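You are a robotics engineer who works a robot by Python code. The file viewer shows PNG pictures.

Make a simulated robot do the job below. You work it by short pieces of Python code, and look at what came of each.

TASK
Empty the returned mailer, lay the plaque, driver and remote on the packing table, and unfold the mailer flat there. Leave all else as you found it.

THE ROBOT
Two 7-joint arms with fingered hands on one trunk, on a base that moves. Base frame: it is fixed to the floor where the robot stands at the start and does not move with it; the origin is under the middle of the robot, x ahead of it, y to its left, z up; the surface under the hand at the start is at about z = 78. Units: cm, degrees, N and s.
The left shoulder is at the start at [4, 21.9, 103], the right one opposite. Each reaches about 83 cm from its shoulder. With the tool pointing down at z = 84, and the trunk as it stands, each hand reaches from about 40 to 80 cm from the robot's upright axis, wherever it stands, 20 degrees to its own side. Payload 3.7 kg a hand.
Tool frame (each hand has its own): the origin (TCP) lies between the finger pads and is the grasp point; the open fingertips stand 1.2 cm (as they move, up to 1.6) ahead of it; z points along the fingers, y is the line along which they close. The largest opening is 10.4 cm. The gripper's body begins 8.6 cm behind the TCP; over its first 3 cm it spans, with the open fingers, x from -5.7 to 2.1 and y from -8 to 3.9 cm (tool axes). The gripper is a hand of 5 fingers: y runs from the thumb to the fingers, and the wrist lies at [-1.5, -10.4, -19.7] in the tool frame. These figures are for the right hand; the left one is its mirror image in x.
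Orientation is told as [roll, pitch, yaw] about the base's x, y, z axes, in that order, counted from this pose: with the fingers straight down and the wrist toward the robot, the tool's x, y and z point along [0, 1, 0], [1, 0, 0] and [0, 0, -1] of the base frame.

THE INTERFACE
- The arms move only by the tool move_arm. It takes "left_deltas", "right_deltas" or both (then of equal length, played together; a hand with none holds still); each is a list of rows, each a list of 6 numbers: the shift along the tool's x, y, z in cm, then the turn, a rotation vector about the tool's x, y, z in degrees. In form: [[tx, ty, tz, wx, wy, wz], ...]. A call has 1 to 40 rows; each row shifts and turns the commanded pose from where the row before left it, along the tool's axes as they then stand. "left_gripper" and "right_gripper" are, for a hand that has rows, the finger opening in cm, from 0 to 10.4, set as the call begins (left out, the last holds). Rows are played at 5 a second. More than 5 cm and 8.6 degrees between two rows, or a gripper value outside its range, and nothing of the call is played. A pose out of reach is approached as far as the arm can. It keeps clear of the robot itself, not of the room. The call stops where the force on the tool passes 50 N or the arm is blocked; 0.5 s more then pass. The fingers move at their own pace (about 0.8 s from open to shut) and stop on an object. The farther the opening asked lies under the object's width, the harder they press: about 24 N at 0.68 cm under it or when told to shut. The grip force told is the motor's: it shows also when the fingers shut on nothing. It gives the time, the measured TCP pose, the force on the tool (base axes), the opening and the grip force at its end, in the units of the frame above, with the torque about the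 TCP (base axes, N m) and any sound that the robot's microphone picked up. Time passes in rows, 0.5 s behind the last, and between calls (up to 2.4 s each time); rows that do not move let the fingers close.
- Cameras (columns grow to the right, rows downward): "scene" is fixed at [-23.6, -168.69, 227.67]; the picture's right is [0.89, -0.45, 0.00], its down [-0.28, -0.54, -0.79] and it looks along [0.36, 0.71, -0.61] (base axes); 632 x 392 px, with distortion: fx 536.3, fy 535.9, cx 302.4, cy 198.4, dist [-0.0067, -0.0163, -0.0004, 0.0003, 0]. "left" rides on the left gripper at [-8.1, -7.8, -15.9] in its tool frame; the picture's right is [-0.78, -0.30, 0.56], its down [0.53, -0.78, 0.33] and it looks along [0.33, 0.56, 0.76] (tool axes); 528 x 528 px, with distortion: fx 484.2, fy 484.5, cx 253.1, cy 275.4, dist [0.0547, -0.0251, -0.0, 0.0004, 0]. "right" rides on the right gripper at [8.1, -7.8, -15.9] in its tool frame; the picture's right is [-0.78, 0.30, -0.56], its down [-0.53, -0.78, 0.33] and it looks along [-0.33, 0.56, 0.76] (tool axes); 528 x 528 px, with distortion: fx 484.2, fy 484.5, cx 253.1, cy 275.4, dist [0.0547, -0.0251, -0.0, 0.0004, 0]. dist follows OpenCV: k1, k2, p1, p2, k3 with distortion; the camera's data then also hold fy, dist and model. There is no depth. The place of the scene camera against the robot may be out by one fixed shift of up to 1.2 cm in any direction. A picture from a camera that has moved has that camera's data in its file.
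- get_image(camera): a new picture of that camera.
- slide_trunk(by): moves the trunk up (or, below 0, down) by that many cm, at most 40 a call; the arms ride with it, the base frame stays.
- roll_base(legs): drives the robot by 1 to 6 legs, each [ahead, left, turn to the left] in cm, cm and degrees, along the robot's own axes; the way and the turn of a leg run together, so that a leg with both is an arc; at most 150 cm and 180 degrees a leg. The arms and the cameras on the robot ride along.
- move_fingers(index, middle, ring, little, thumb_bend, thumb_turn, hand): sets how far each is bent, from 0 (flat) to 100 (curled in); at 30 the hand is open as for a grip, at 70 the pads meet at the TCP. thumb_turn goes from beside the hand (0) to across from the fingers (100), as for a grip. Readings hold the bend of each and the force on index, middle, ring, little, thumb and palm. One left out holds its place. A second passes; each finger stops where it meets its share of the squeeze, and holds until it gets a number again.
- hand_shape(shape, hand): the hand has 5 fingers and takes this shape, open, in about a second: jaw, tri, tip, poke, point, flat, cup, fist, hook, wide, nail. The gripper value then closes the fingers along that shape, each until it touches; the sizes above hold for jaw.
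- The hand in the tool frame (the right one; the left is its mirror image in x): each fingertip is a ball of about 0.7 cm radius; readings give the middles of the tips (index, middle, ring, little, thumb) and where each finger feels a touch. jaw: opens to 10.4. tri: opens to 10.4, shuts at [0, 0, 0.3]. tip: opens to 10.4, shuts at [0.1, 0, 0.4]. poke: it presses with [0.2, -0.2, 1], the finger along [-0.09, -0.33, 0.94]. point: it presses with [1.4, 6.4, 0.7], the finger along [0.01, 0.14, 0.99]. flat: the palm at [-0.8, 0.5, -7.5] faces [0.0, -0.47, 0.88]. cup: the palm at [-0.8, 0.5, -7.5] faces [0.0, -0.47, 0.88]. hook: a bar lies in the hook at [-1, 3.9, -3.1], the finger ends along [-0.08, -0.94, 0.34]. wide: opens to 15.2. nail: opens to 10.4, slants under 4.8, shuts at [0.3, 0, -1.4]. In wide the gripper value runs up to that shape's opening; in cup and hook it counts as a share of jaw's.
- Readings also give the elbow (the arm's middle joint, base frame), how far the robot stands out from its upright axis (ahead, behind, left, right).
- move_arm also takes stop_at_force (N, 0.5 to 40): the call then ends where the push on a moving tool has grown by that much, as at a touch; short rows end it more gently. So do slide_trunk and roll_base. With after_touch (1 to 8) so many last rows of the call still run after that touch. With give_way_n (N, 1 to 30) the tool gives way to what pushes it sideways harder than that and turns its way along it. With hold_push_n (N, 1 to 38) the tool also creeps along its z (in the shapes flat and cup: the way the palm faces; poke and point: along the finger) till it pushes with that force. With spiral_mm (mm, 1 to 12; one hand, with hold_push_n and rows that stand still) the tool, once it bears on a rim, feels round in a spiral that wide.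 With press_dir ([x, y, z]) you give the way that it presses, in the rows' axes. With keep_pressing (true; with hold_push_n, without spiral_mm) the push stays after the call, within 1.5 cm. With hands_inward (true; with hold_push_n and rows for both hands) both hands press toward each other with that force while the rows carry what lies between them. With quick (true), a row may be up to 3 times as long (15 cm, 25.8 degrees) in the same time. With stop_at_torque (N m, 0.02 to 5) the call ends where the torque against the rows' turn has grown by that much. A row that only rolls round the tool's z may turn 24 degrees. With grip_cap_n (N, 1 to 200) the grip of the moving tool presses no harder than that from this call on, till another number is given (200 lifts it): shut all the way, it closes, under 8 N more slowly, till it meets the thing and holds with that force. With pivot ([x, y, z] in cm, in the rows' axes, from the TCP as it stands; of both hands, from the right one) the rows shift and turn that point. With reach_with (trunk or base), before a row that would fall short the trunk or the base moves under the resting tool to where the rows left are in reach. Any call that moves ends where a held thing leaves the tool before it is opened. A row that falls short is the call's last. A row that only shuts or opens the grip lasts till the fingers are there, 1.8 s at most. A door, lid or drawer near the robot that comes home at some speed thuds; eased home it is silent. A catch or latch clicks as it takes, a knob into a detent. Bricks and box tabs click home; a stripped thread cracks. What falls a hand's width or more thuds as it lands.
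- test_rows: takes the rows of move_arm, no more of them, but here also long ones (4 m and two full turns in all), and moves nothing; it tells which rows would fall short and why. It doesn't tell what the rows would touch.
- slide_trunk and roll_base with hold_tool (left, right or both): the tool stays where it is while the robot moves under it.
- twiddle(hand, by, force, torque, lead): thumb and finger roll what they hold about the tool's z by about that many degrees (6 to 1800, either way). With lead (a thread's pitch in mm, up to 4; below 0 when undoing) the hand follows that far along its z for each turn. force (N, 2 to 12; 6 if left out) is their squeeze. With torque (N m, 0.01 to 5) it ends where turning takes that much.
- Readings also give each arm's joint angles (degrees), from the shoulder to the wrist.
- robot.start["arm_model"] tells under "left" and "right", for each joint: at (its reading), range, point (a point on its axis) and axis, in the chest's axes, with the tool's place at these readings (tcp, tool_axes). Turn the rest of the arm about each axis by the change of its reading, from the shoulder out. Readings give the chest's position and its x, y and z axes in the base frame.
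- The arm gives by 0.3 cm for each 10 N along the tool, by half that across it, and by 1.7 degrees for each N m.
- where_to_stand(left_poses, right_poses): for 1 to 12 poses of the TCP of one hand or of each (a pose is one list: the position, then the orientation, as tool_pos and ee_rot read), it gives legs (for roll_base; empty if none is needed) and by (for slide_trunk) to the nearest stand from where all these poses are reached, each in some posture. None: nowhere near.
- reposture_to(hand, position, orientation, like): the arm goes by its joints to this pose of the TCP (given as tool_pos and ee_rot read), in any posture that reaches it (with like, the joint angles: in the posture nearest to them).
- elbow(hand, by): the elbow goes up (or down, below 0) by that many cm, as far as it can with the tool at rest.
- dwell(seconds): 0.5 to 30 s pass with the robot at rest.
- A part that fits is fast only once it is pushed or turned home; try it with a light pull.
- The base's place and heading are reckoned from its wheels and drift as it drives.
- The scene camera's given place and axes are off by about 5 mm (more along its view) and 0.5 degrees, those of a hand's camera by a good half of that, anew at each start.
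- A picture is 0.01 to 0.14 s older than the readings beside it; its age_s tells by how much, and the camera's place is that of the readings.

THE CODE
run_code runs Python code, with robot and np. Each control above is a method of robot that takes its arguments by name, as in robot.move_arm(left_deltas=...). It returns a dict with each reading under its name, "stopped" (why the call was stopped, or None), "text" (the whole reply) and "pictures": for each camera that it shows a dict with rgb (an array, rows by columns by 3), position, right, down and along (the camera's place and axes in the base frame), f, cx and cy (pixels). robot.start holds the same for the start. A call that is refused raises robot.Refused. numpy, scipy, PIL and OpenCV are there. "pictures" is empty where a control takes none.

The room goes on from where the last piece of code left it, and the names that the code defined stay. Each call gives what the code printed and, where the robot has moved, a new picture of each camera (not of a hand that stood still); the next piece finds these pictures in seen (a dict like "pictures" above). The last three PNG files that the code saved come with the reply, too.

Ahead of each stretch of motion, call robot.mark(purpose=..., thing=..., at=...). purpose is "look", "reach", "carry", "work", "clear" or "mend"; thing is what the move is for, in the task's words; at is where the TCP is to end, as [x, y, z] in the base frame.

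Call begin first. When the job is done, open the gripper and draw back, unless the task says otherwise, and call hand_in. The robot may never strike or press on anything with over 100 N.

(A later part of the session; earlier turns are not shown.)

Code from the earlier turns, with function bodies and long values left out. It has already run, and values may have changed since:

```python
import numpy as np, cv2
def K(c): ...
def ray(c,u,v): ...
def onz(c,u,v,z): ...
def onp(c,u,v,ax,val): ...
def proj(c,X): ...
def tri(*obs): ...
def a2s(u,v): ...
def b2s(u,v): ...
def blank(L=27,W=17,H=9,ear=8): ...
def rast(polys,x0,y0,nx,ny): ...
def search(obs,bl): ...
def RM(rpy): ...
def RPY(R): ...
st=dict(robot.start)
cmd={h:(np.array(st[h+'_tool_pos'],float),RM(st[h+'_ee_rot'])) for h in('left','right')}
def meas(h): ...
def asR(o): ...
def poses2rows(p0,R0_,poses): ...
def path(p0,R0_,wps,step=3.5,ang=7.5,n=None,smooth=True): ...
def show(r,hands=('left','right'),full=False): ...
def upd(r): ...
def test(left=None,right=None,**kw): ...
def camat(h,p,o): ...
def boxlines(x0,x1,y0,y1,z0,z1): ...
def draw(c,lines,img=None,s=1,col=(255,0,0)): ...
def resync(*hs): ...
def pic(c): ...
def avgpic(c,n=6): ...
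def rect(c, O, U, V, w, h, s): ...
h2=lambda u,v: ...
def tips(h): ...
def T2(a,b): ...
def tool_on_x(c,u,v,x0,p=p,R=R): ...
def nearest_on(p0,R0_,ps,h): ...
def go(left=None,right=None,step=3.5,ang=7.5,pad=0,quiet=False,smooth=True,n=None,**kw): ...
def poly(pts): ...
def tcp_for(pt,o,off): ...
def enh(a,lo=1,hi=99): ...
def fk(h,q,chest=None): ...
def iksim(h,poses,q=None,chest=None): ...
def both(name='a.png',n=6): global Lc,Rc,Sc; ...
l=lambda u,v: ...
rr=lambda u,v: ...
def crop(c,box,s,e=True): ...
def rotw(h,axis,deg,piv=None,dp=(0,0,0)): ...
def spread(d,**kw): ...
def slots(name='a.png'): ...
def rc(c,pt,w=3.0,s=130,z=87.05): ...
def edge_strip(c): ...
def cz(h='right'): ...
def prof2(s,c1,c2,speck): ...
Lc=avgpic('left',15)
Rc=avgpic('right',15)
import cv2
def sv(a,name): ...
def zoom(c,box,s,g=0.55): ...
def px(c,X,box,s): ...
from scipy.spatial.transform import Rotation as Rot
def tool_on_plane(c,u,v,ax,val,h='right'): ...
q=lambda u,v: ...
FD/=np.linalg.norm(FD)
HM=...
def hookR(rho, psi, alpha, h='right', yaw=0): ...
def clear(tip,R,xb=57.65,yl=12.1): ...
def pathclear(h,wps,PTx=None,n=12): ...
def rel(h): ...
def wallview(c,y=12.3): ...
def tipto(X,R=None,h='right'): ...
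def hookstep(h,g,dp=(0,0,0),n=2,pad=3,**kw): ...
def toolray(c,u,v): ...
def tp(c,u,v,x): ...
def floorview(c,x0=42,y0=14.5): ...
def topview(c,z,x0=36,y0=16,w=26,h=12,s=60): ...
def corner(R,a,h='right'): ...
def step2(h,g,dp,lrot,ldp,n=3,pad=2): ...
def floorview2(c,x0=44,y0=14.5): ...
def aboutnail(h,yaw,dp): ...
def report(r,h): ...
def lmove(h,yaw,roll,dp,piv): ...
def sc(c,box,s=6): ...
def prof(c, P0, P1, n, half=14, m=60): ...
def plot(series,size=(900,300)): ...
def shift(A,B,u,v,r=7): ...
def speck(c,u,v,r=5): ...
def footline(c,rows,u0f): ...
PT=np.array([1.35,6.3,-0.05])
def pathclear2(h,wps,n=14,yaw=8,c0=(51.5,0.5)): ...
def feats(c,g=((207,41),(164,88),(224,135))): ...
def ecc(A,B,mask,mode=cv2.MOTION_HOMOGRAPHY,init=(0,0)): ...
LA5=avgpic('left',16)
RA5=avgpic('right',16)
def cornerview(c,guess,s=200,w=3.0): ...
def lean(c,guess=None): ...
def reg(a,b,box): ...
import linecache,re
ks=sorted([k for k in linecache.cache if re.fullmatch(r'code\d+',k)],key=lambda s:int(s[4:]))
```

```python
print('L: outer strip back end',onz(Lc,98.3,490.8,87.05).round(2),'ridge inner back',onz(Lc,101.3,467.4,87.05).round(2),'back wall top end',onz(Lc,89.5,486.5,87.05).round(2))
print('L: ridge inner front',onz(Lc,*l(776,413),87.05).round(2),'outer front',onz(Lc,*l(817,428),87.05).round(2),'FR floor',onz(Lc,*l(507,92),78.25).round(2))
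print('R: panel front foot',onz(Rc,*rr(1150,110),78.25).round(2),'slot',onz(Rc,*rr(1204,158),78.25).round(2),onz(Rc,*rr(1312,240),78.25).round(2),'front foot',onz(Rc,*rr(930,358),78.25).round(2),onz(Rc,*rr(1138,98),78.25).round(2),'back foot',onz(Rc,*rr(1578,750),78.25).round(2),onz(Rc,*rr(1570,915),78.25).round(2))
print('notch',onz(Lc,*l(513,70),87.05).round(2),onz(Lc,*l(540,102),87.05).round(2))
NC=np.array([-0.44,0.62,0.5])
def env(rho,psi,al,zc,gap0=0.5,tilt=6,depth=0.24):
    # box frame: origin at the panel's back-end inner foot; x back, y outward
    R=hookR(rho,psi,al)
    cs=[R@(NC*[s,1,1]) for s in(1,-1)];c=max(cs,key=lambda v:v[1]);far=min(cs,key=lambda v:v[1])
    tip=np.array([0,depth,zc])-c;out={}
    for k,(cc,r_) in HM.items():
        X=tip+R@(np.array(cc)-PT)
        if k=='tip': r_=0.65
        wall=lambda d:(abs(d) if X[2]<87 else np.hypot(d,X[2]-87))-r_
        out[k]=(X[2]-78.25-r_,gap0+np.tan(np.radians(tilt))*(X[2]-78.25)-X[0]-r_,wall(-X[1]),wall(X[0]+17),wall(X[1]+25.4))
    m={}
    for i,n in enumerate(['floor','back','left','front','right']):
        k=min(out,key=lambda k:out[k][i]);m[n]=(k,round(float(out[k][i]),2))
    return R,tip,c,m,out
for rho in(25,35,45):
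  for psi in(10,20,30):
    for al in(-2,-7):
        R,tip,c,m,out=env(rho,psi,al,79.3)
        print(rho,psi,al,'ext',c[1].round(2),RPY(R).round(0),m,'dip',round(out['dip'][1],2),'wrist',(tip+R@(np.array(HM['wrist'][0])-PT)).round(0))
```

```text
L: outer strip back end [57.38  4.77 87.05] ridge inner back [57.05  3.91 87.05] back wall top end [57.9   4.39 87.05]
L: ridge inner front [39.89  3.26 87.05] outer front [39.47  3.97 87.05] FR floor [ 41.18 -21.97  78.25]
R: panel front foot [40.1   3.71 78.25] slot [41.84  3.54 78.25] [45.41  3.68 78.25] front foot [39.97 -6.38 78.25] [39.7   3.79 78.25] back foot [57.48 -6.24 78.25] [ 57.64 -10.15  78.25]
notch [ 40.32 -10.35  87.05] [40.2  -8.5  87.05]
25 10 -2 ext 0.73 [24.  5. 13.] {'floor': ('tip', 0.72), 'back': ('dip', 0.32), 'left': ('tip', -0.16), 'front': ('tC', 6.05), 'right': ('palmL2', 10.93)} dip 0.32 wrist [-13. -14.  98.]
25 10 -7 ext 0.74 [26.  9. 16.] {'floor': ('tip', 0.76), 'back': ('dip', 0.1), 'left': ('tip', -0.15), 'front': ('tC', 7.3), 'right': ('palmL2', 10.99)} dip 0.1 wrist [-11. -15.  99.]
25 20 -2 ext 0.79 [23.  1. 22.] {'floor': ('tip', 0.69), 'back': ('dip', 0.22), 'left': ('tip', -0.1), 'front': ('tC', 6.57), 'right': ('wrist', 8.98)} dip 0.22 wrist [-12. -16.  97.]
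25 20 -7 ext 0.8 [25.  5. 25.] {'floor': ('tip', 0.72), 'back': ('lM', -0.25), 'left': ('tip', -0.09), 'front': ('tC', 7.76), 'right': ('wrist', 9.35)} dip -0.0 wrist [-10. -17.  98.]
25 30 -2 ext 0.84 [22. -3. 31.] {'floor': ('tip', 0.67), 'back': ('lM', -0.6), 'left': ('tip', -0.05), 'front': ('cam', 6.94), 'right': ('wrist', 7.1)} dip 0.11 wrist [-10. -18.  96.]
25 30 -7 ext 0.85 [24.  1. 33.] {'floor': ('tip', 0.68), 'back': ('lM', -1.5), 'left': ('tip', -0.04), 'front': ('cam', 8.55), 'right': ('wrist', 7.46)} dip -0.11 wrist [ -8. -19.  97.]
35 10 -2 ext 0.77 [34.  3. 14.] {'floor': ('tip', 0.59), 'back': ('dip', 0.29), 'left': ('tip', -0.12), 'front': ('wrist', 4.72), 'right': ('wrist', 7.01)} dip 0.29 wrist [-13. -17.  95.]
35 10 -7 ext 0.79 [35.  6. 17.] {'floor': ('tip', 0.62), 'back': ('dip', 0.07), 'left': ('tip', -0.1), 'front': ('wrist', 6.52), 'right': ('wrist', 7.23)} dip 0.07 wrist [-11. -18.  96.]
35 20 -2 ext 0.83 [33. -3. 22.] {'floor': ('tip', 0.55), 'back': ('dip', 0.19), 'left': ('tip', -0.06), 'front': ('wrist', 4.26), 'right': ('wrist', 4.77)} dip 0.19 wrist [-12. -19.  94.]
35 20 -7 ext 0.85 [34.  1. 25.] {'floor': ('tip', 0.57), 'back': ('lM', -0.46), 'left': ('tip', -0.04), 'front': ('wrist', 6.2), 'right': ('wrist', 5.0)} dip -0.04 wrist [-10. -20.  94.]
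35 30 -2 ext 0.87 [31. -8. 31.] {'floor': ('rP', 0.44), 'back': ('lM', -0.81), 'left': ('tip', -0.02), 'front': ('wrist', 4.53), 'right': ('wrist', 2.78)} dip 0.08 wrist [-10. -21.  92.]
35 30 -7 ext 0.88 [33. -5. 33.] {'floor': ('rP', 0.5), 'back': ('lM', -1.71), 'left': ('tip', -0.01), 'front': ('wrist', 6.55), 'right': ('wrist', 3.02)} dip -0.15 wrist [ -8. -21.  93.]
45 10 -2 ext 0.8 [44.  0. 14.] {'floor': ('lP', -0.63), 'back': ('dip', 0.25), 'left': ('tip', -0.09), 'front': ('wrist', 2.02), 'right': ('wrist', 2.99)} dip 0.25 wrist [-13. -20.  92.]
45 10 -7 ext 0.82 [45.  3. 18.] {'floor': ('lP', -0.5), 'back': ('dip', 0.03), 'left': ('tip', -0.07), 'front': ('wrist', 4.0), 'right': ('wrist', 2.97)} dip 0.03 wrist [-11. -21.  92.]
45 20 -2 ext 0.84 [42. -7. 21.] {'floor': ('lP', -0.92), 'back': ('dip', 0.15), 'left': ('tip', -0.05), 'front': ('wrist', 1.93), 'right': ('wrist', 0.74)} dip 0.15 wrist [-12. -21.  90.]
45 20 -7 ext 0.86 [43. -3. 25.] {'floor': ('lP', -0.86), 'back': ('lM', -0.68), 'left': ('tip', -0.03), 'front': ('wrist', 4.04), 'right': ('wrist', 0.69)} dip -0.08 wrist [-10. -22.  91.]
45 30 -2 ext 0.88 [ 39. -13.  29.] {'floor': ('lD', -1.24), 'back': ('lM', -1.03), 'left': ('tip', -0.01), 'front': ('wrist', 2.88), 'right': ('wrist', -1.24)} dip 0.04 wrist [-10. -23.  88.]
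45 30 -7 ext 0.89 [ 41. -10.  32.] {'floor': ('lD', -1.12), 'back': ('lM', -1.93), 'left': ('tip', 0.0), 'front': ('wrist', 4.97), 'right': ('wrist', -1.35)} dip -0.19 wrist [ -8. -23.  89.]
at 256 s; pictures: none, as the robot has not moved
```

```python
JM={'i':((0.6,1,0.4),.7),'m':((-1.1,1,.4),.7),'r':((-2.7,1,0),.7),'l':((-4.2,1.2,-1.2),.7),'t':((0,-1,.3),.7),
'iP':((1,3.6,-4),.95),'lP':((-4.6,3.2,-5),.9),'iM':((1.2,2.9,-8.5),1.15),'lM':((-4.7,2.3,-9.2),1.1),'palmL':((-4.2,-3,-13),1.8),'back':((-1,0,-13),2),
'tI':((0,-3,-2),1),'tM':((.3,-4.8,-5),1.3),'tC':((0.3,-5,-10),2.2),'wrist':((-1.5,-10.4,-19.7),4.2),'cam':((8.1,-7.8,-15.9),2.8)}
def sph(h,p,R,M):
    m=np.array([1,1,1] if h=='right' else [-1,1,1]);return {k:(np.array(p)+R@(np.array(c)*m),r_) for k,(c,r_) in M.items()}
def gap(A,B):
    return sorted([(round(float(np.linalg.norm(a[0]-b[0])-a[1]-b[1]),1),i,j) for i,a in A.items() for j,b in B.items()])[:3]
BY=2.2;BE=np.array([56.75,3.83,0]);Qb=Rot.from_euler('z',BY,degrees=True).as_matrix()
R,tip,c,m,out=env(32,15,-5,78.95);print(m,c)
Rh=Qb@R;tipH=BE+Qb@tip;pH=tipH-Rh@PT;print('hook',pH.round(2),RPY(Rh),tipH.round(2))
A=sph('right',pH,Rh,HM);print({k:A[k][0].round(1).tolist() for k in('wrist','cam','tC','palmL2','tM')})
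for pit in(0,-15,-25):
    RLp=RM(0,pit,BY) if RM.__code__.co_argcount==3 else RM([0,pit,BY]);pLp=np.array([40.1,-5.8,84.0])
    B=sph('left',pLp,RLp,JM);print(pit,gap(A,B),B['wrist'][0].round(1),B['cam'][0].round(1))
RLp=asR((0,-15,BY))
wl=[((48.2,3.8,90.5),None),((44,1,91.5),(0,-5,-50)),((40.1,-5.8,90),(0,-15,BY)),((40.1,-5.8,84.0),None)]
pre=tipH+Qb@np.array([-0.2,-1.2,0.6])
wr=[tipto((49,-1.5,82),None),tipto((53,-1,83),asR((15,-2,55))),tipto(pre,Rh)]
r=test(left=wl,right=wr)
pathclear2('right',wr,n=14,yaw=BY,c0=(48.9,-9.3))
```

```text
{'floor': ('tip', 0.28), 'back': ('dip', 0.08), 'left': ('tip', -0.09), 'front': ('wrist', 6.02), 'right': ('wrist', 7.01)} [ 0.36  0.8  -0.23]
hook [50.95 -0.15 78.77] [31.54  3.05 21.83] [56.41  3.25 79.18]
{'wrist': [46.4, -14.4, 95.3], 'cam': [45.1, -4.0, 96.9], 'tC': [49.1, -6.3, 87.7], 'palmL2': [50.2, -12.7, 90.9], 'tM': [48.9, -2.4, 84.0]}
0 [(0.3, 'cam', 'back'), (1.7, 'cam', 'iM'), (1.7, 'cam', 'lM')] [ 29.7  -4.7 103.7] [ 32.6 -14.2  99.9]
-15 [(2.7, 'cam', 'iM'), (3.1, 'cam', 'lM'), (3.4, 'tC', 'iP')] [ 24.9  -4.9 100.3] [ 28.8 -14.3  97.3]
-25 [(3.8, 'cam', 'iM'), (4.4, 'tC', 'iP'), (4.5, 'cam', 'lM')] [22.3 -5.  97.5] [ 26.6 -14.4  95.1]
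16 rows: every row is in reach
left fingertips at the last pose, as now bent (base frame): [[40.9, -6.3, 84.0], [40.7, -4.6, 84.0], [40.6, -2.9, 84.3], [40.1, -1.5, 85.5], [39.0, -5.7, 83.5]]
right fingertips at the last pose, as now bent (base frame): [[55.9, 2.0, 79.8], [51.7, -5.0, 84.1], [52.0, -6.6, 83.7], [52.4, -7.8, 83.4], [53.7, 0.0, 82.6]]
{'floor': (0.8, 'tip'), 'back': (-1.1, 'lM'), 'left': (1.2, 'tip'), 'front': (5.5, 'cam'), 'right': (7.0, 'wrist')}
at 256 s; pictures: scene
```

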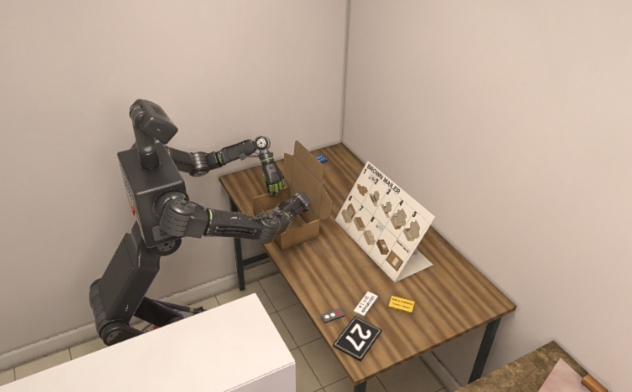

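```python
RLp=asR((0,-22,BY));pLp=np.array([40.1,-5.8,84.3])
wl=[((48.2,3.8,90.5),None,2.0),((44,1,91.5),(0,-7,-50)),((40.0,-5.8,90.3),RLp)]
robot.mark(purpose='reach',thing='front wall of the mailer',at=list(pLp))
r=go(left=[(cmd['left'][0],None)],n=1,left_gripper=4.2,quiet=True);print(r['stopped'],r['left_opening'])
if not r['stopped'] and r['left_opening']>2.5:
    r=go(left=wl,quiet=True);show(r,('left',))
both('a.png')
```

```text
None 4.28
t 263.2 stopped None
left pos [39.76, -5.68, 90.33] rot [-0.1, -22.1, 2.3] F [0.2, 0.7, -0.6] T [-0.02, 0.0, 0.02] open 4.28 grip 0.1 ff [0.1, 0.0, 0.0, 0.1, 0.1, 0.0]
   q [11.4, 8.0, -42.6, 127.6, -27.2, -86.8, 39.7] elbow [7.59, 13.76, 87.72]
    right_touch: [[1.51, 6.29, 0.51], -, -, -, -] | left joints allow a turn about the tool's z of: [300.0, -30.0]
at 263 s; pictures: scene, right, left, a.png
```

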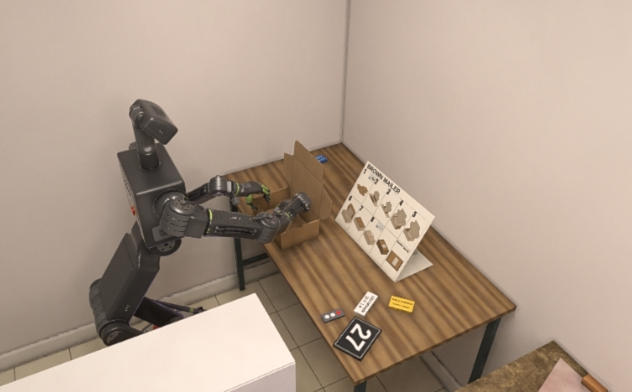

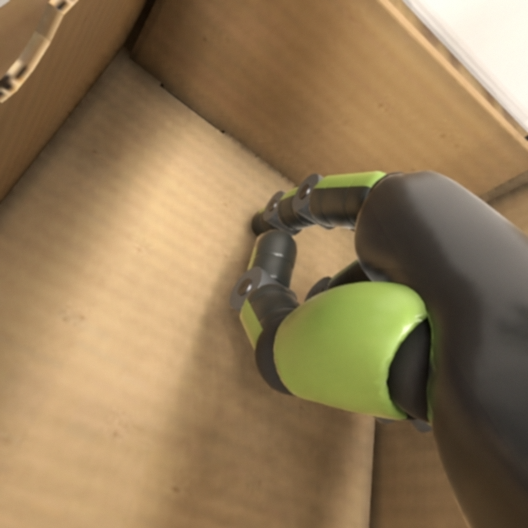

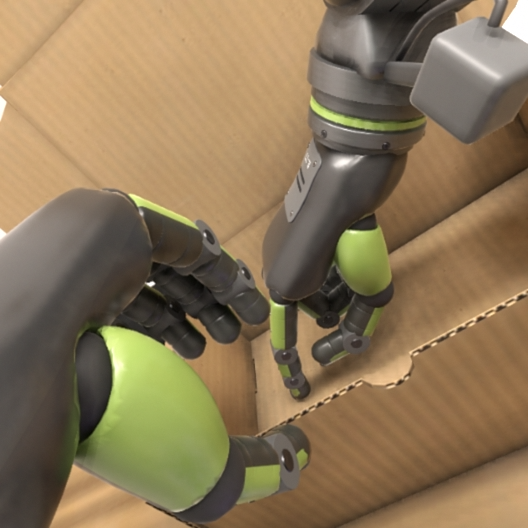

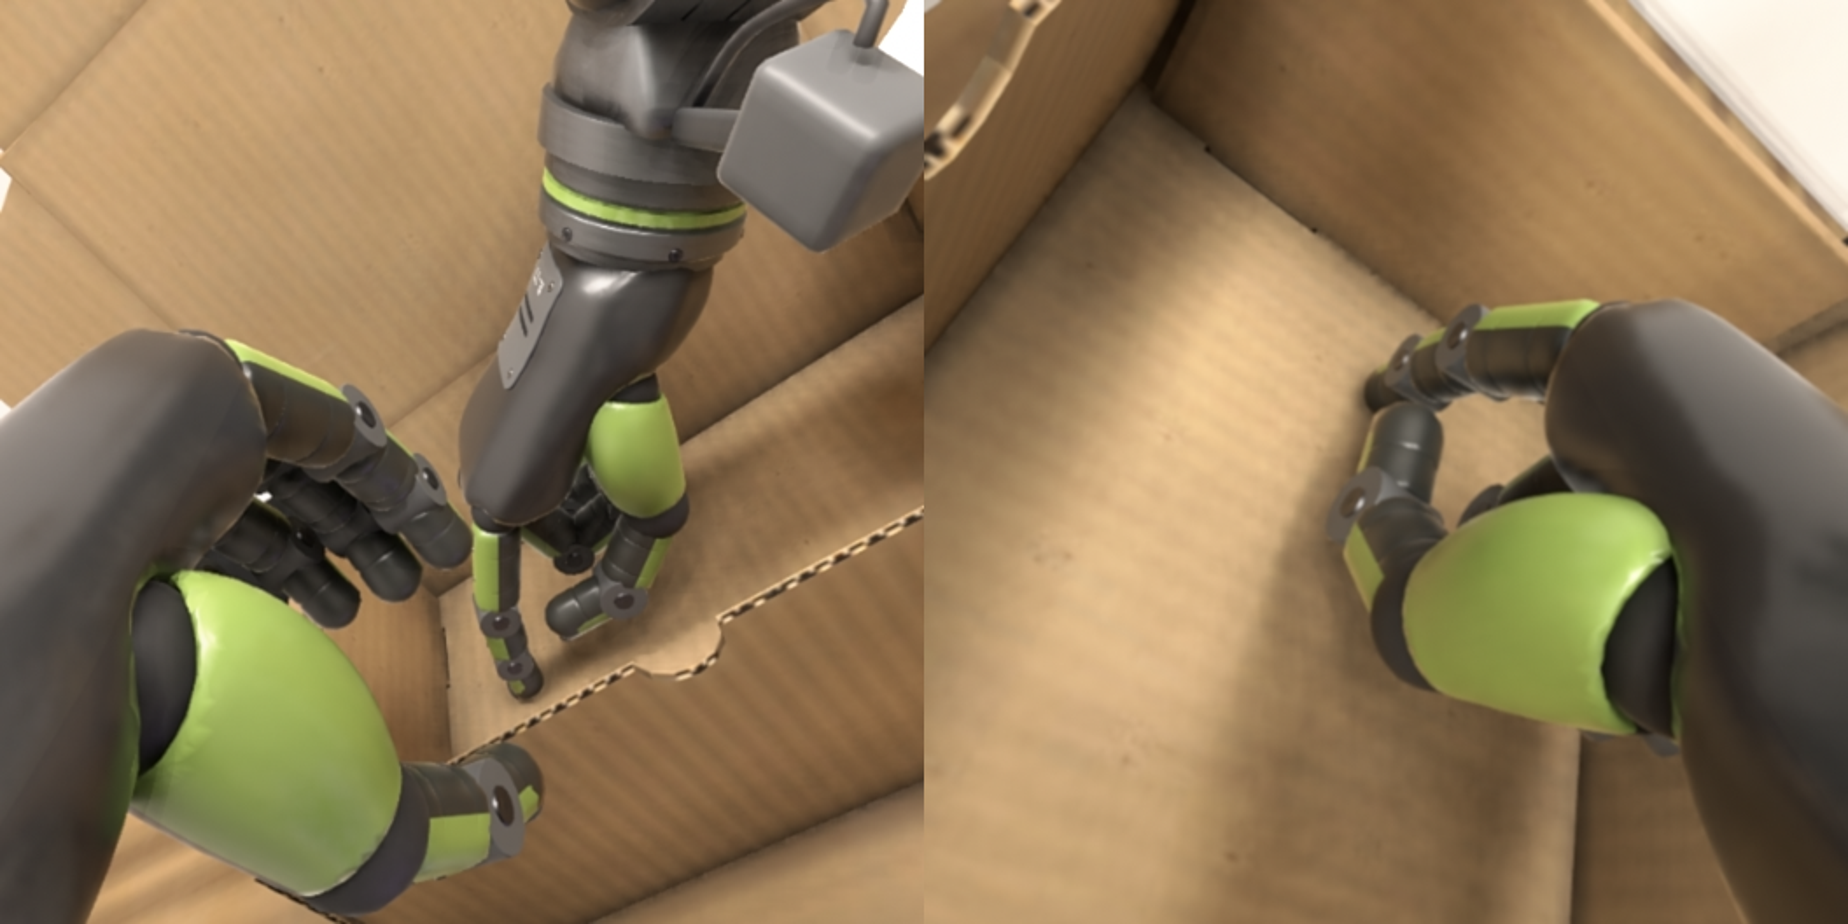

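```python
print(onz(Lc,*l(540,717),87.05).round(2),onz(Lc,*l(632,668),87.05).round(2),onz(Lc,*l(722,617),87.05).round(2),'corner',onz(Lc,*l(438,597),78.25).round(2))
r=go(left=[(pLp,RLp,1.6)],left_gripper=3.0,stop_at_force=8,quiet=True);print(r['stopped'],r['left_force'])
if not r['stopped']:
    r=robot.move_arm(left_deltas=[[0]*6]*3,left_gripper=0);upd(r);report(r,'left')
both('a.png')
```

```text
[39.65 -5.69 87.05] [39.74 -8.29 87.05] [ 39.9  -10.65  87.05] corner [56.32  3.97 78.25]
None [0.2, 0.4, -0.5]
t 268.1 None F [0.2, 0.6, -0.3] mean [0.24, -0.05, 0.11] other [0.9, -1.5, 9.1] [0.25, -1.44, 9.48] tip [40.44 -6.38 84.14] [-0.83, 0.29, 0.45] q [8.4, 13.0, -45.7, 120.6, -28.8, -77.6, 48.8]
  finger 0 F 11.7 at [39.98 -6.35 84.17] rel tool [ 0.04 -0.41 -0.2 ] rel base [-0.46  0.02  0.03] |r| 0.46
  finger 1 F 6.2 at [39.89 -4.3  84.29] rel tool [ 0.03 -0.4  -0.25] rel base [-0.47  0.01  0.08] |r| 0.47
  finger 2 F 5.2 at [39.8  -2.81 84.55] rel tool [-0.03 -0.5  -0.22] rel base [-0.54 -0.05  0.02] |r| 0.55
  finger 3 F 1.0 at [39.76 -1.4  85.93] rel tool [-0.03 -0.51 -0.21] rel base [-0.55 -0.05  0.  ] |r| 0.55
  finger 4 F 24.4 at [39.72 -5.64 83.86] rel tool [-0.07  0.47  0.17] rel base [ 0.5  -0.05  0.02] |r| 0.5
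 other: [50.24, -6.89, 78.11] [0.0, -5.3, 89.7]
  finger 0 F 9.4 at [48.63 -0.47 78.17] rel tool [0.28 0.13 0.53] rel base [-0.28  0.18 -0.52] |r| 0.61
at 268 s; pictures: scene, right, left, a.png
```

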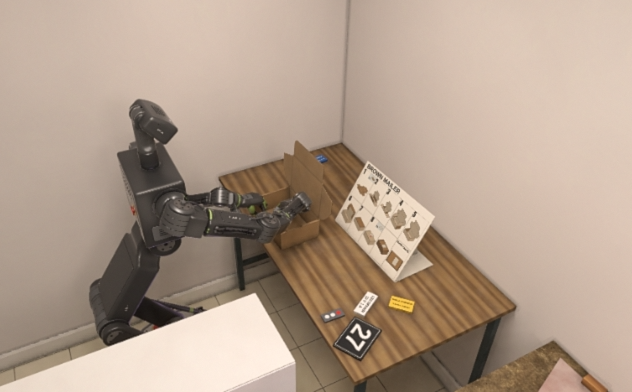

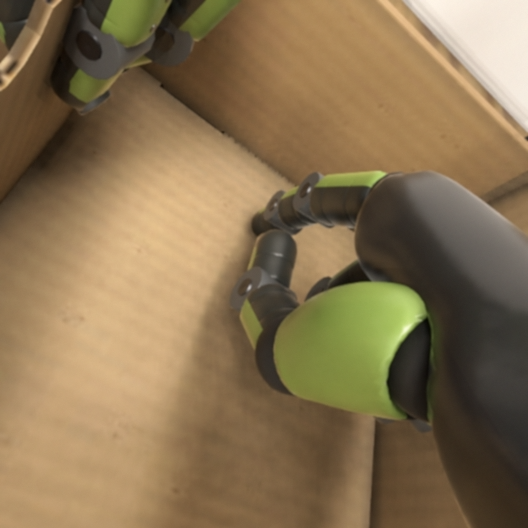

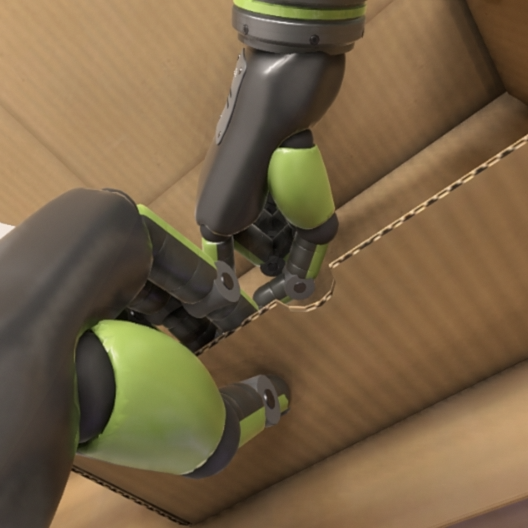

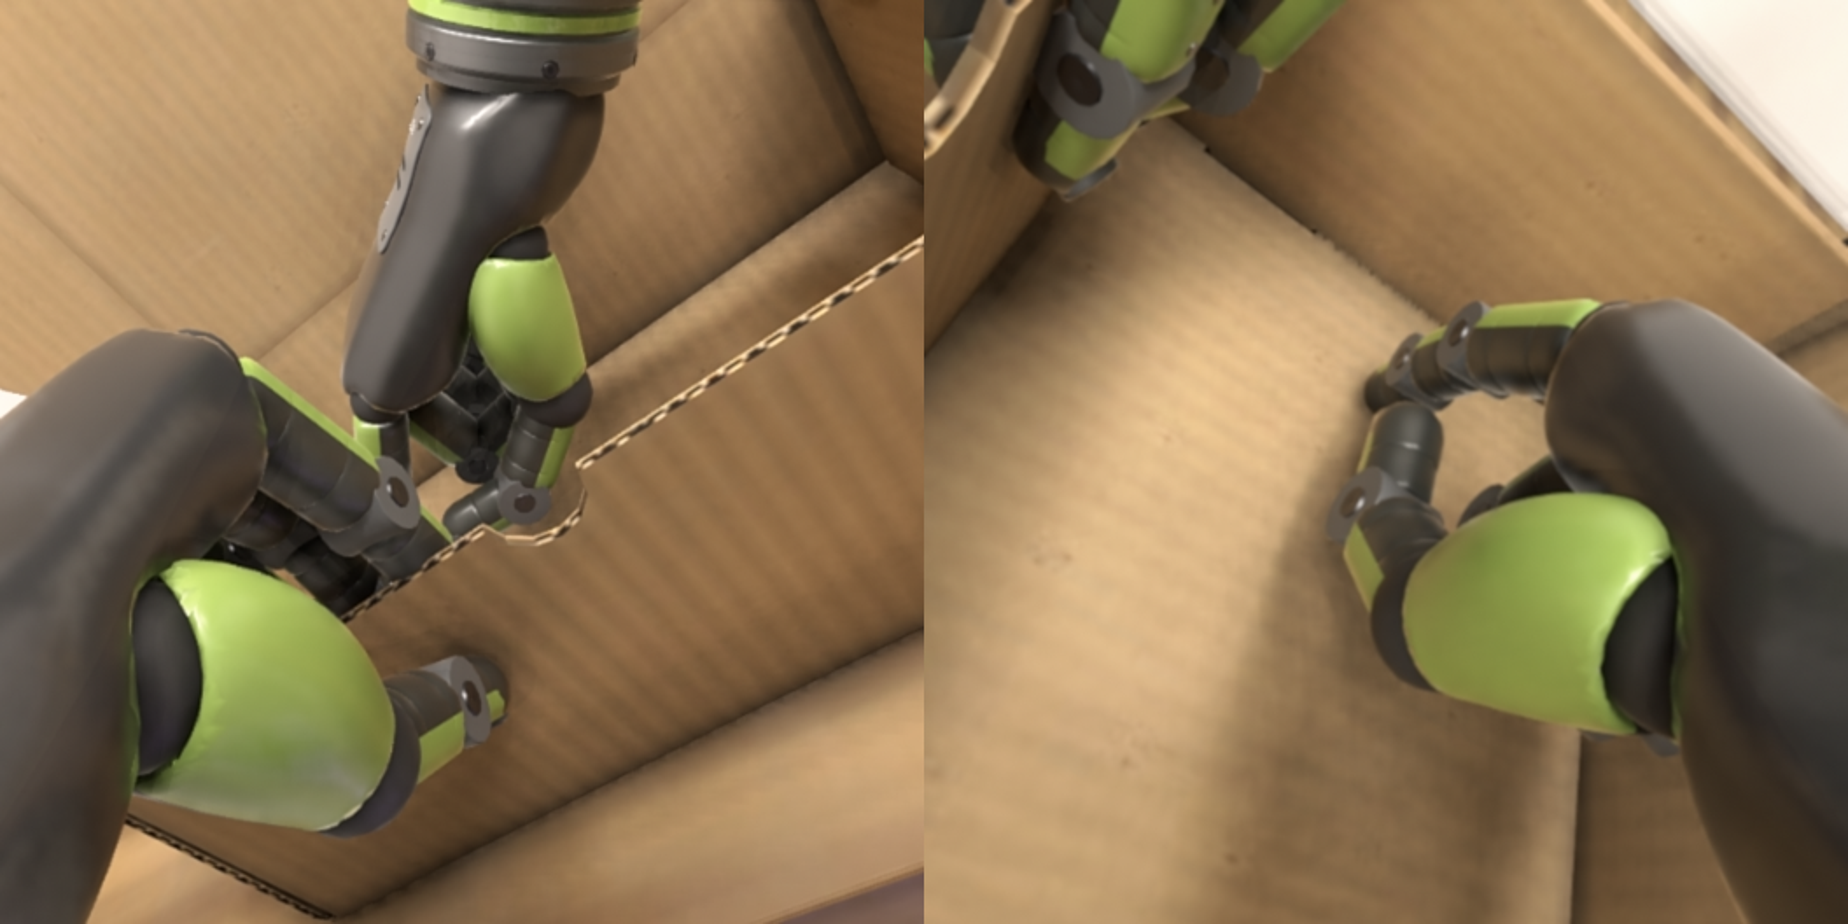

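```python
pre=tipH+Qb@np.array([-0.35,-0.9,0.35])
Rpre=Qb@hookR(32,15,-2)
wr=[tipto((48.9,-1.2,80.5),None)+(1.5,),tipto((52,-0.5,81.5),asR((15,-2,55))),tipto(pre,Rpre)]
pathclear2('right',wr,n=14,yaw=BY,c0=(48.9,-9.3))
B=sph('left',*meas('left'),JM)
print(min(gap(sph('right',p_,R_,HM),B)[0] for p_,R_ in path(*cmd['right'],wr,n=20)))
robot.mark(purpose='reach',thing="mailer's left inner wall",at=[float(v) for v in (pre-Rpre@PT).round(1)])
r=go(left=[(cmd['left'][0]+[0,0,-0.8],None)],right=wr,quiet=True);report(r,'right');print(r['right_ee_rot'])
both('a.png')
sv(zoom(Rc,(200,150,340,290),7,0.7),'b.png')
```

```text
{'floor': (0.2, 'tip'), 'back': (-0.2, 'lM'), 'left': (0.9, 'tip'), 'front': (4.4, 'cam'), 'right': (6.7, 'wrist')}
(1.2, 'cam', 'iM')
t 271.7 None F [0.2, 0.6, 0.2] mean None other [-2.0, 1.1, 11.0] None tip [55.93  2.43 79.67] [1.36, 6.26, 0.0] q [67.9, 11.5, -99.1, 66.1, 66.5, -23.5, 55.3]
 other: [40.19, -5.79, 84.33] [-0.3, -22.3, 2.0]
  finger 0 F 11.7 at [40.36 -6.3  84.18] rel tool [ 0.01 -0.37 -0.11] rel base [-0.38 -0.   -0.04] |r| 0.39
  finger 1 F 6.1 at [40.14 -4.48 84.1 ] rel tool [ 0.08 -0.4  -0.18] rel base [-0.44  0.07  0.01] |r| 0.45
  finger 2 F 5.9 at [40.09 -3.11 84.4 ] rel tool [ 0.02 -0.47 -0.08] rel base [-0.47  0.   -0.1 ] |r| 0.48
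  finger 3 F 1.0 at [40.04 -1.48 85.83] rel tool [-0.03 -0.34 -0.27] rel base [-0.42 -0.04  0.12] |r| 0.44
  finger 4 F 26.3 at [39.89 -5.76 83.84] rel tool [-0.03  0.46  0.18] rel base [ 0.49 -0.01  0.01] |r| 0.49
[30.4, 0.4, 20.3]
at 272 s; pictures: scene, right, a.png, b.png
```

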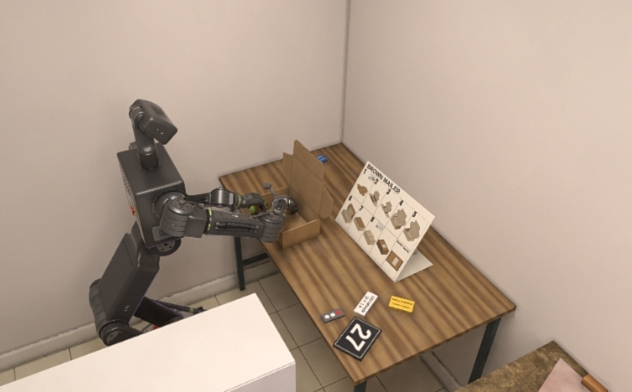

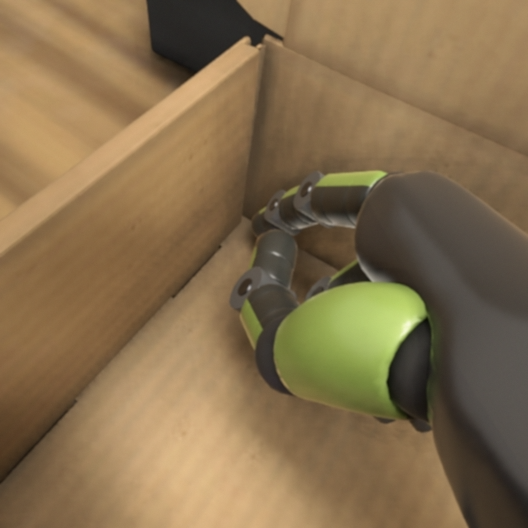

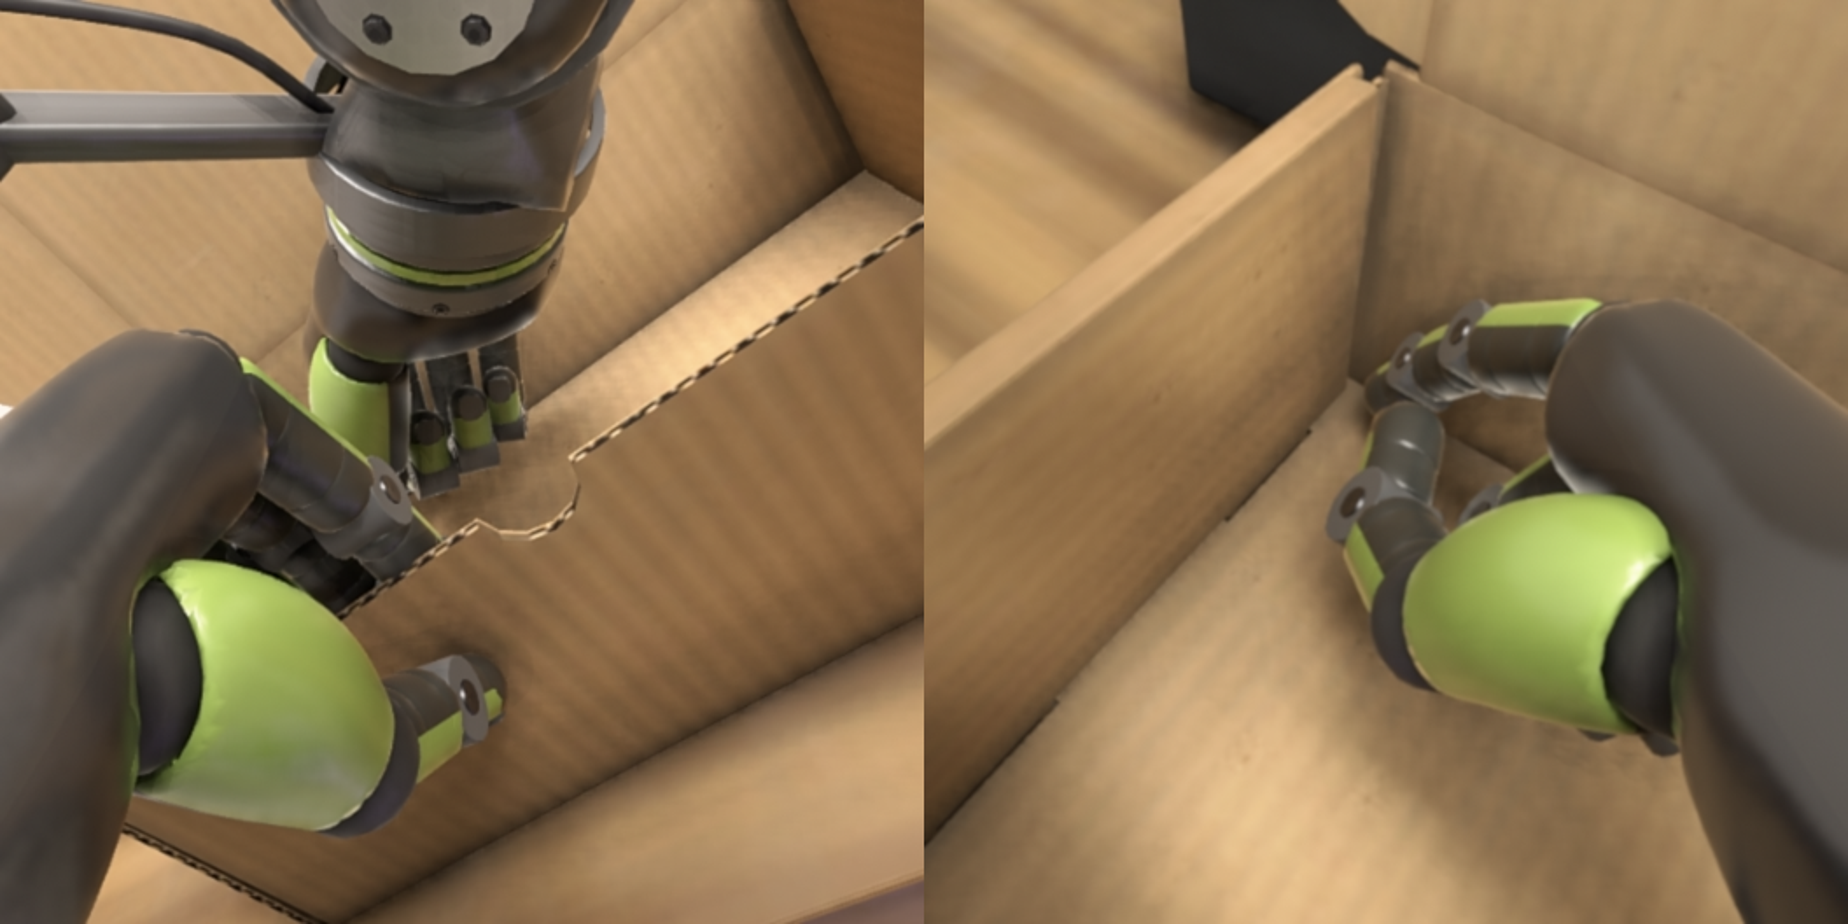

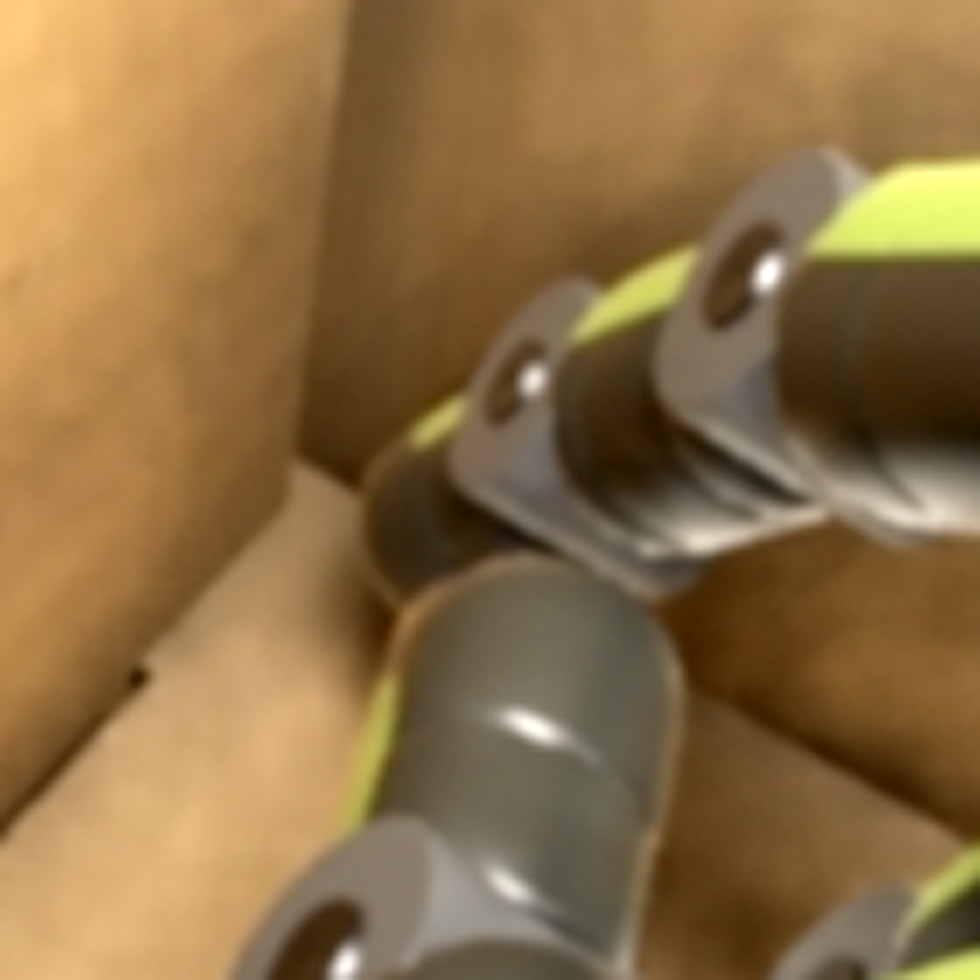

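```python
z2=lambda u,v:(200+(u+.5)/7-.5,150+(v+.5)/7-.5)
for nm,(u,v) in dict(end=(287,505),corner=(298,458),back1=(360,487),back2=(965,843),foot1=(150,655),slot=(138,680),slotedge=(10,835)).items():
    print(nm,onz(Rc,*z2(u,v),78.27).round(2))
print('far slot',onz(Rc,*rr(1056,703),78.25).round(2),onz(Rc,*rr(1228,520),78.25).round(2),'top: ridge end',onz(Rc,*rr(1376,88),87.05).round(2),'back wall top',onz(Rc,*rr(1420,80),86.9).round(2))
def nail(h='right'):
    p,R=meas(h);T=np.array(st[h+'_fingertips'][0]);sx=1 if h=='right' else -1
    return p+R@(T+NC*[sx,1,1])
print('tip',tips('right')[0].round(2),'nail',nail().round(2),proj(Rc,[tips('right')[0],nail()]), z2(435,520))
```

```text
end [56.75  4.4  78.27]
corner [57.15  4.62 78.27]
back1 [57.23  4.11 78.27]
back2 [57.49 -0.91 78.27]
foot1 [55.07  4.28 78.27]
slot [54.85  4.2  78.27]
slotedge [53.3   4.02 78.27]
far slot [45.58  3.59 78.25] [51.38  3.95 78.25] top: ridge end [57.17  4.64 87.05] back wall top [58.26  4.3  86.9 ]
tip [55.93  2.43 79.67] nail [56.55  2.53 79.02] [[265.   234.41]
 [269.77 234.3 ]] (261.7142857142857, 223.85714285714286)
at 272 s; pictures: none, as the robot has not moved
```

```python
def nail(h='right'):
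    p,R=meas(h);T=np.array(st[h+'_fingertips'][0]);sx=1 if h=='right' else -1
    return p+R@(T+np.array([0.44*sx,0.62,0.5]))
def rep(r,h='right'):
    o='left' if h=='right' else 'right'
    print('t',r['t'],r['stopped'],'F',r.get(h+'_mean force') or r[h+'_force'],'other',r.get(o+'_mean force') or r[o+'_force'],'tip',tips(h)[0].round(2),'nail',nail(h).round(2),r[h+'_fingertips'][0],r[h+'_bend'][0],r[h+'_ee_rot'])
    rel(h);print('  other',r[o+'_tool_pos'],r[o+'_ee_rot'],r[o+'_finger forces'])
    known=('t:','left_','right_','trunk travel','robot x','stands out','chest ','left joints','right joints')
    ex=[l for l in r['text'].split('\n') if not l.startswith(known)]
    if ex: print('  TEXT',ex)
print(nail().round(2),(cmd['right'][0]+cmd['right'][1]@PT).round(2))
r=go(right=[tipto((56.75,2.75,79.1),Rh)],n=4,pad=2,quiet=True);rep(r)
Rc=avgpic('right',8);sv(zoom(Rc,(200,150,340,290),7,0.7),'b.png')
```

```text
[56.29  3.24 79.46] [56.1   2.34 79.53]
t 273.0 None F [-2.9, 0.24, 1.32] other [-1.41, 0.05, 11.07] tip [56.04  2.8  79.13] nail [56.36  3.62 78.9 ] [1.44, 5.97, 0.09] 31.0 [31.3, 2.7, 21.9]
  finger 0 F 3.3 at [56.88  2.64 79.2 ] rel tool [-0.34  0.72 -0.33] rel base [ 0.84 -0.16  0.07] |r| 0.86
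  other [40.08, -5.7, 84.31] [-0.4, -22.1, 1.8] [12.1, 6.1, 4.4, 3.3, 26.8, 0.1]
at 273 s; pictures: scene, right, b.png
```

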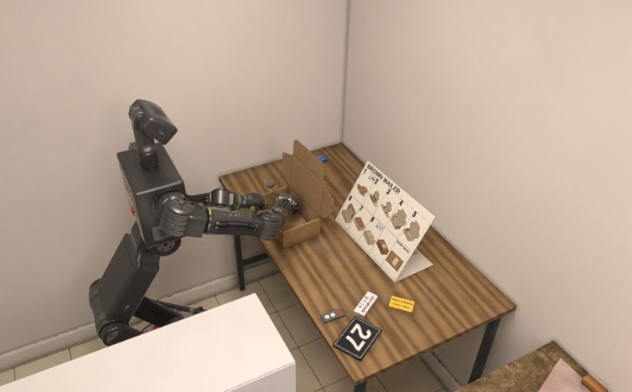

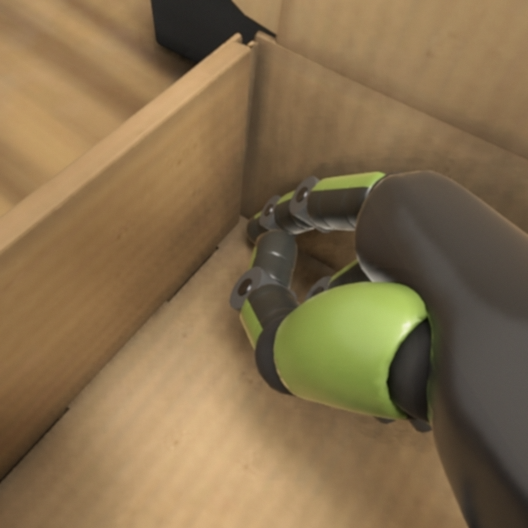

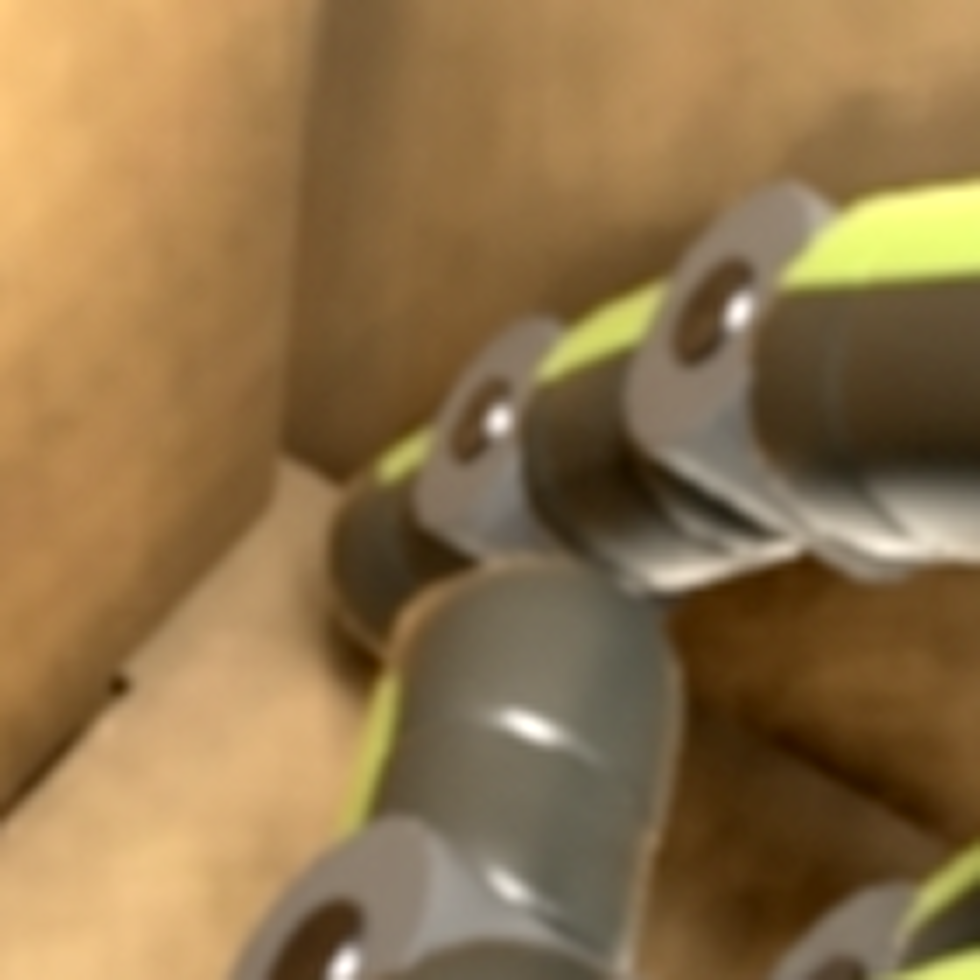

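```python
Rh=Qb@hookR(33,11,-4)
r=go(right=[tipto((56.55,3.55,79.25),Rh)],n=4,pad=2,quiet=True);rep(r)
Rc=avgpic('right',8);sv(zoom(Rc,(200,150,340,290),7,0.7),'b.png')
```

```text
t 274.3 None F [-3.93, -1.98, 0.2] other [2.25, 0.49, 8.82] tip [56.14  3.54 79.13] nail [56.51  4.33 78.9 ] [1.34, 6.21, 0.07] 29.0 [32.5, 4.2, 18.0]
  finger 0 F 4.1 at [56.98  3.28 79.13] rel tool [-0.4   0.72 -0.31] rel base [ 0.84 -0.26 -0.01] |r| 0.88
  other [40.36, -5.7, 84.24] [-0.2, -22.3, 2.0] [12.5, 6.8, 4.0, 1.8, 22.3, 0.0]
at 274 s; pictures: scene, right, b.png
```

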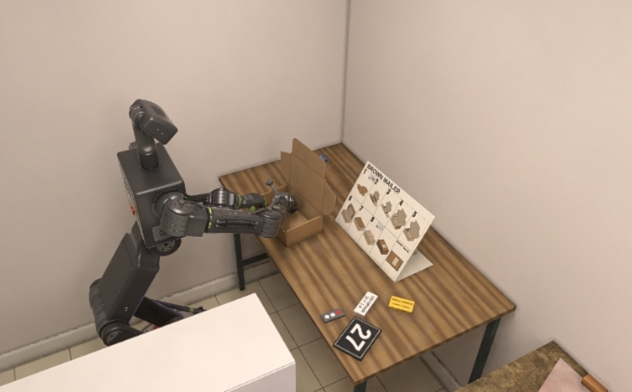

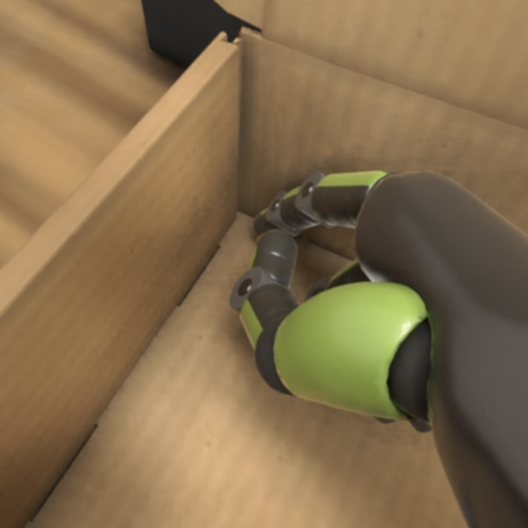

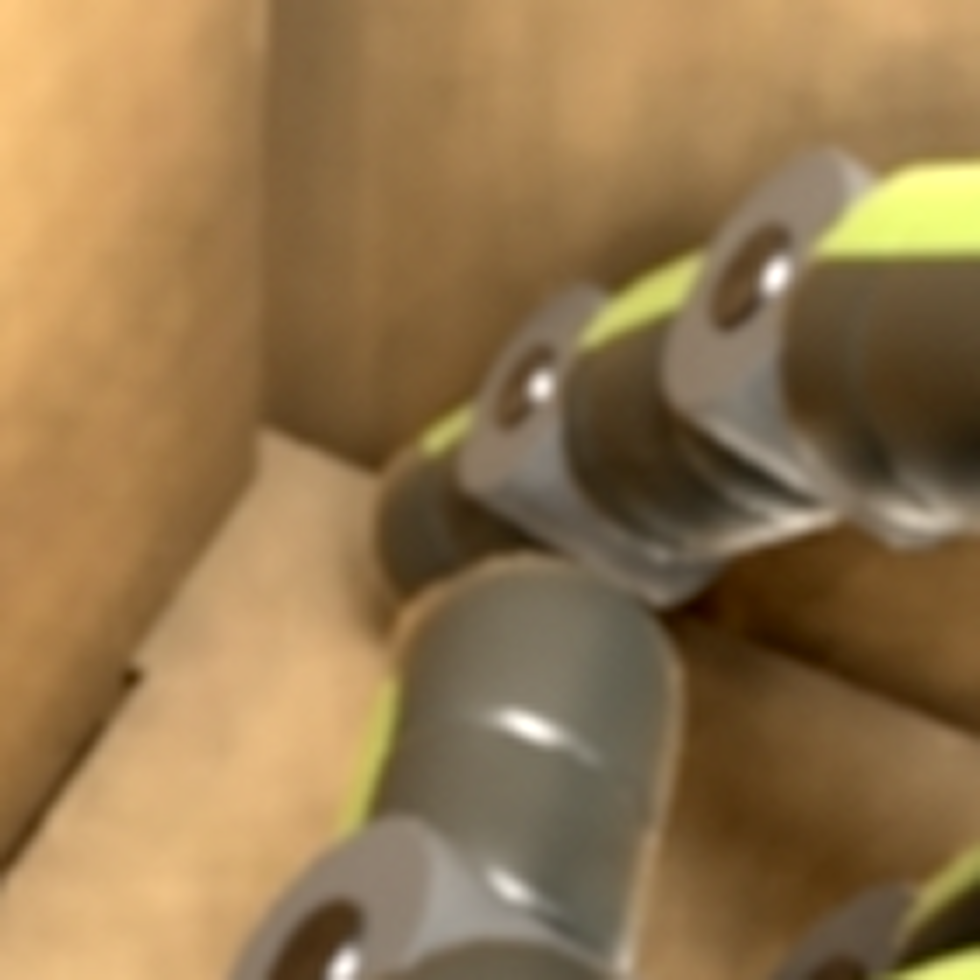

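```python
def boxfit(end,slots,back,c=None):
    c=c or Rc
    E=onz(c,*end,78.27);P=np.array([onz(c,*s,78.25) for s in slots]);d=P[0]-P[-1];yw=np.degrees(np.arctan2(d[1],d[0]))
    Bk=np.array([onz(c,*s,78.27) for s in back]);print('end',E.round(2),'yaw',round(yw,1),'slots',P[:,:2].round(2).tolist(),'back',Bk[:,:2].round(2).tolist());return E,yw
E,yw=boxfit(z2(250,480),[z2(130,677),(178,305),(96,426)],[z2(262,428),z2(370,470),z2(970,738)])
print('tip by camera',onz(Rc,*z2(463,535),79.13).round(2),tips('right')[0].round(2))
both('a.png')
```

```text
end [56.82  5.64 78.27] yaw 8.0 slots [[55.01, 5.31], [51.49, 4.83], [45.71, 4.0]] back [[57.24, 5.84], [57.4, 5.02], [57.98, 0.46]]
tip by camera [56.78  3.84 79.13] [56.14  3.54 79.13]
at 274 s; pictures: a.png
```

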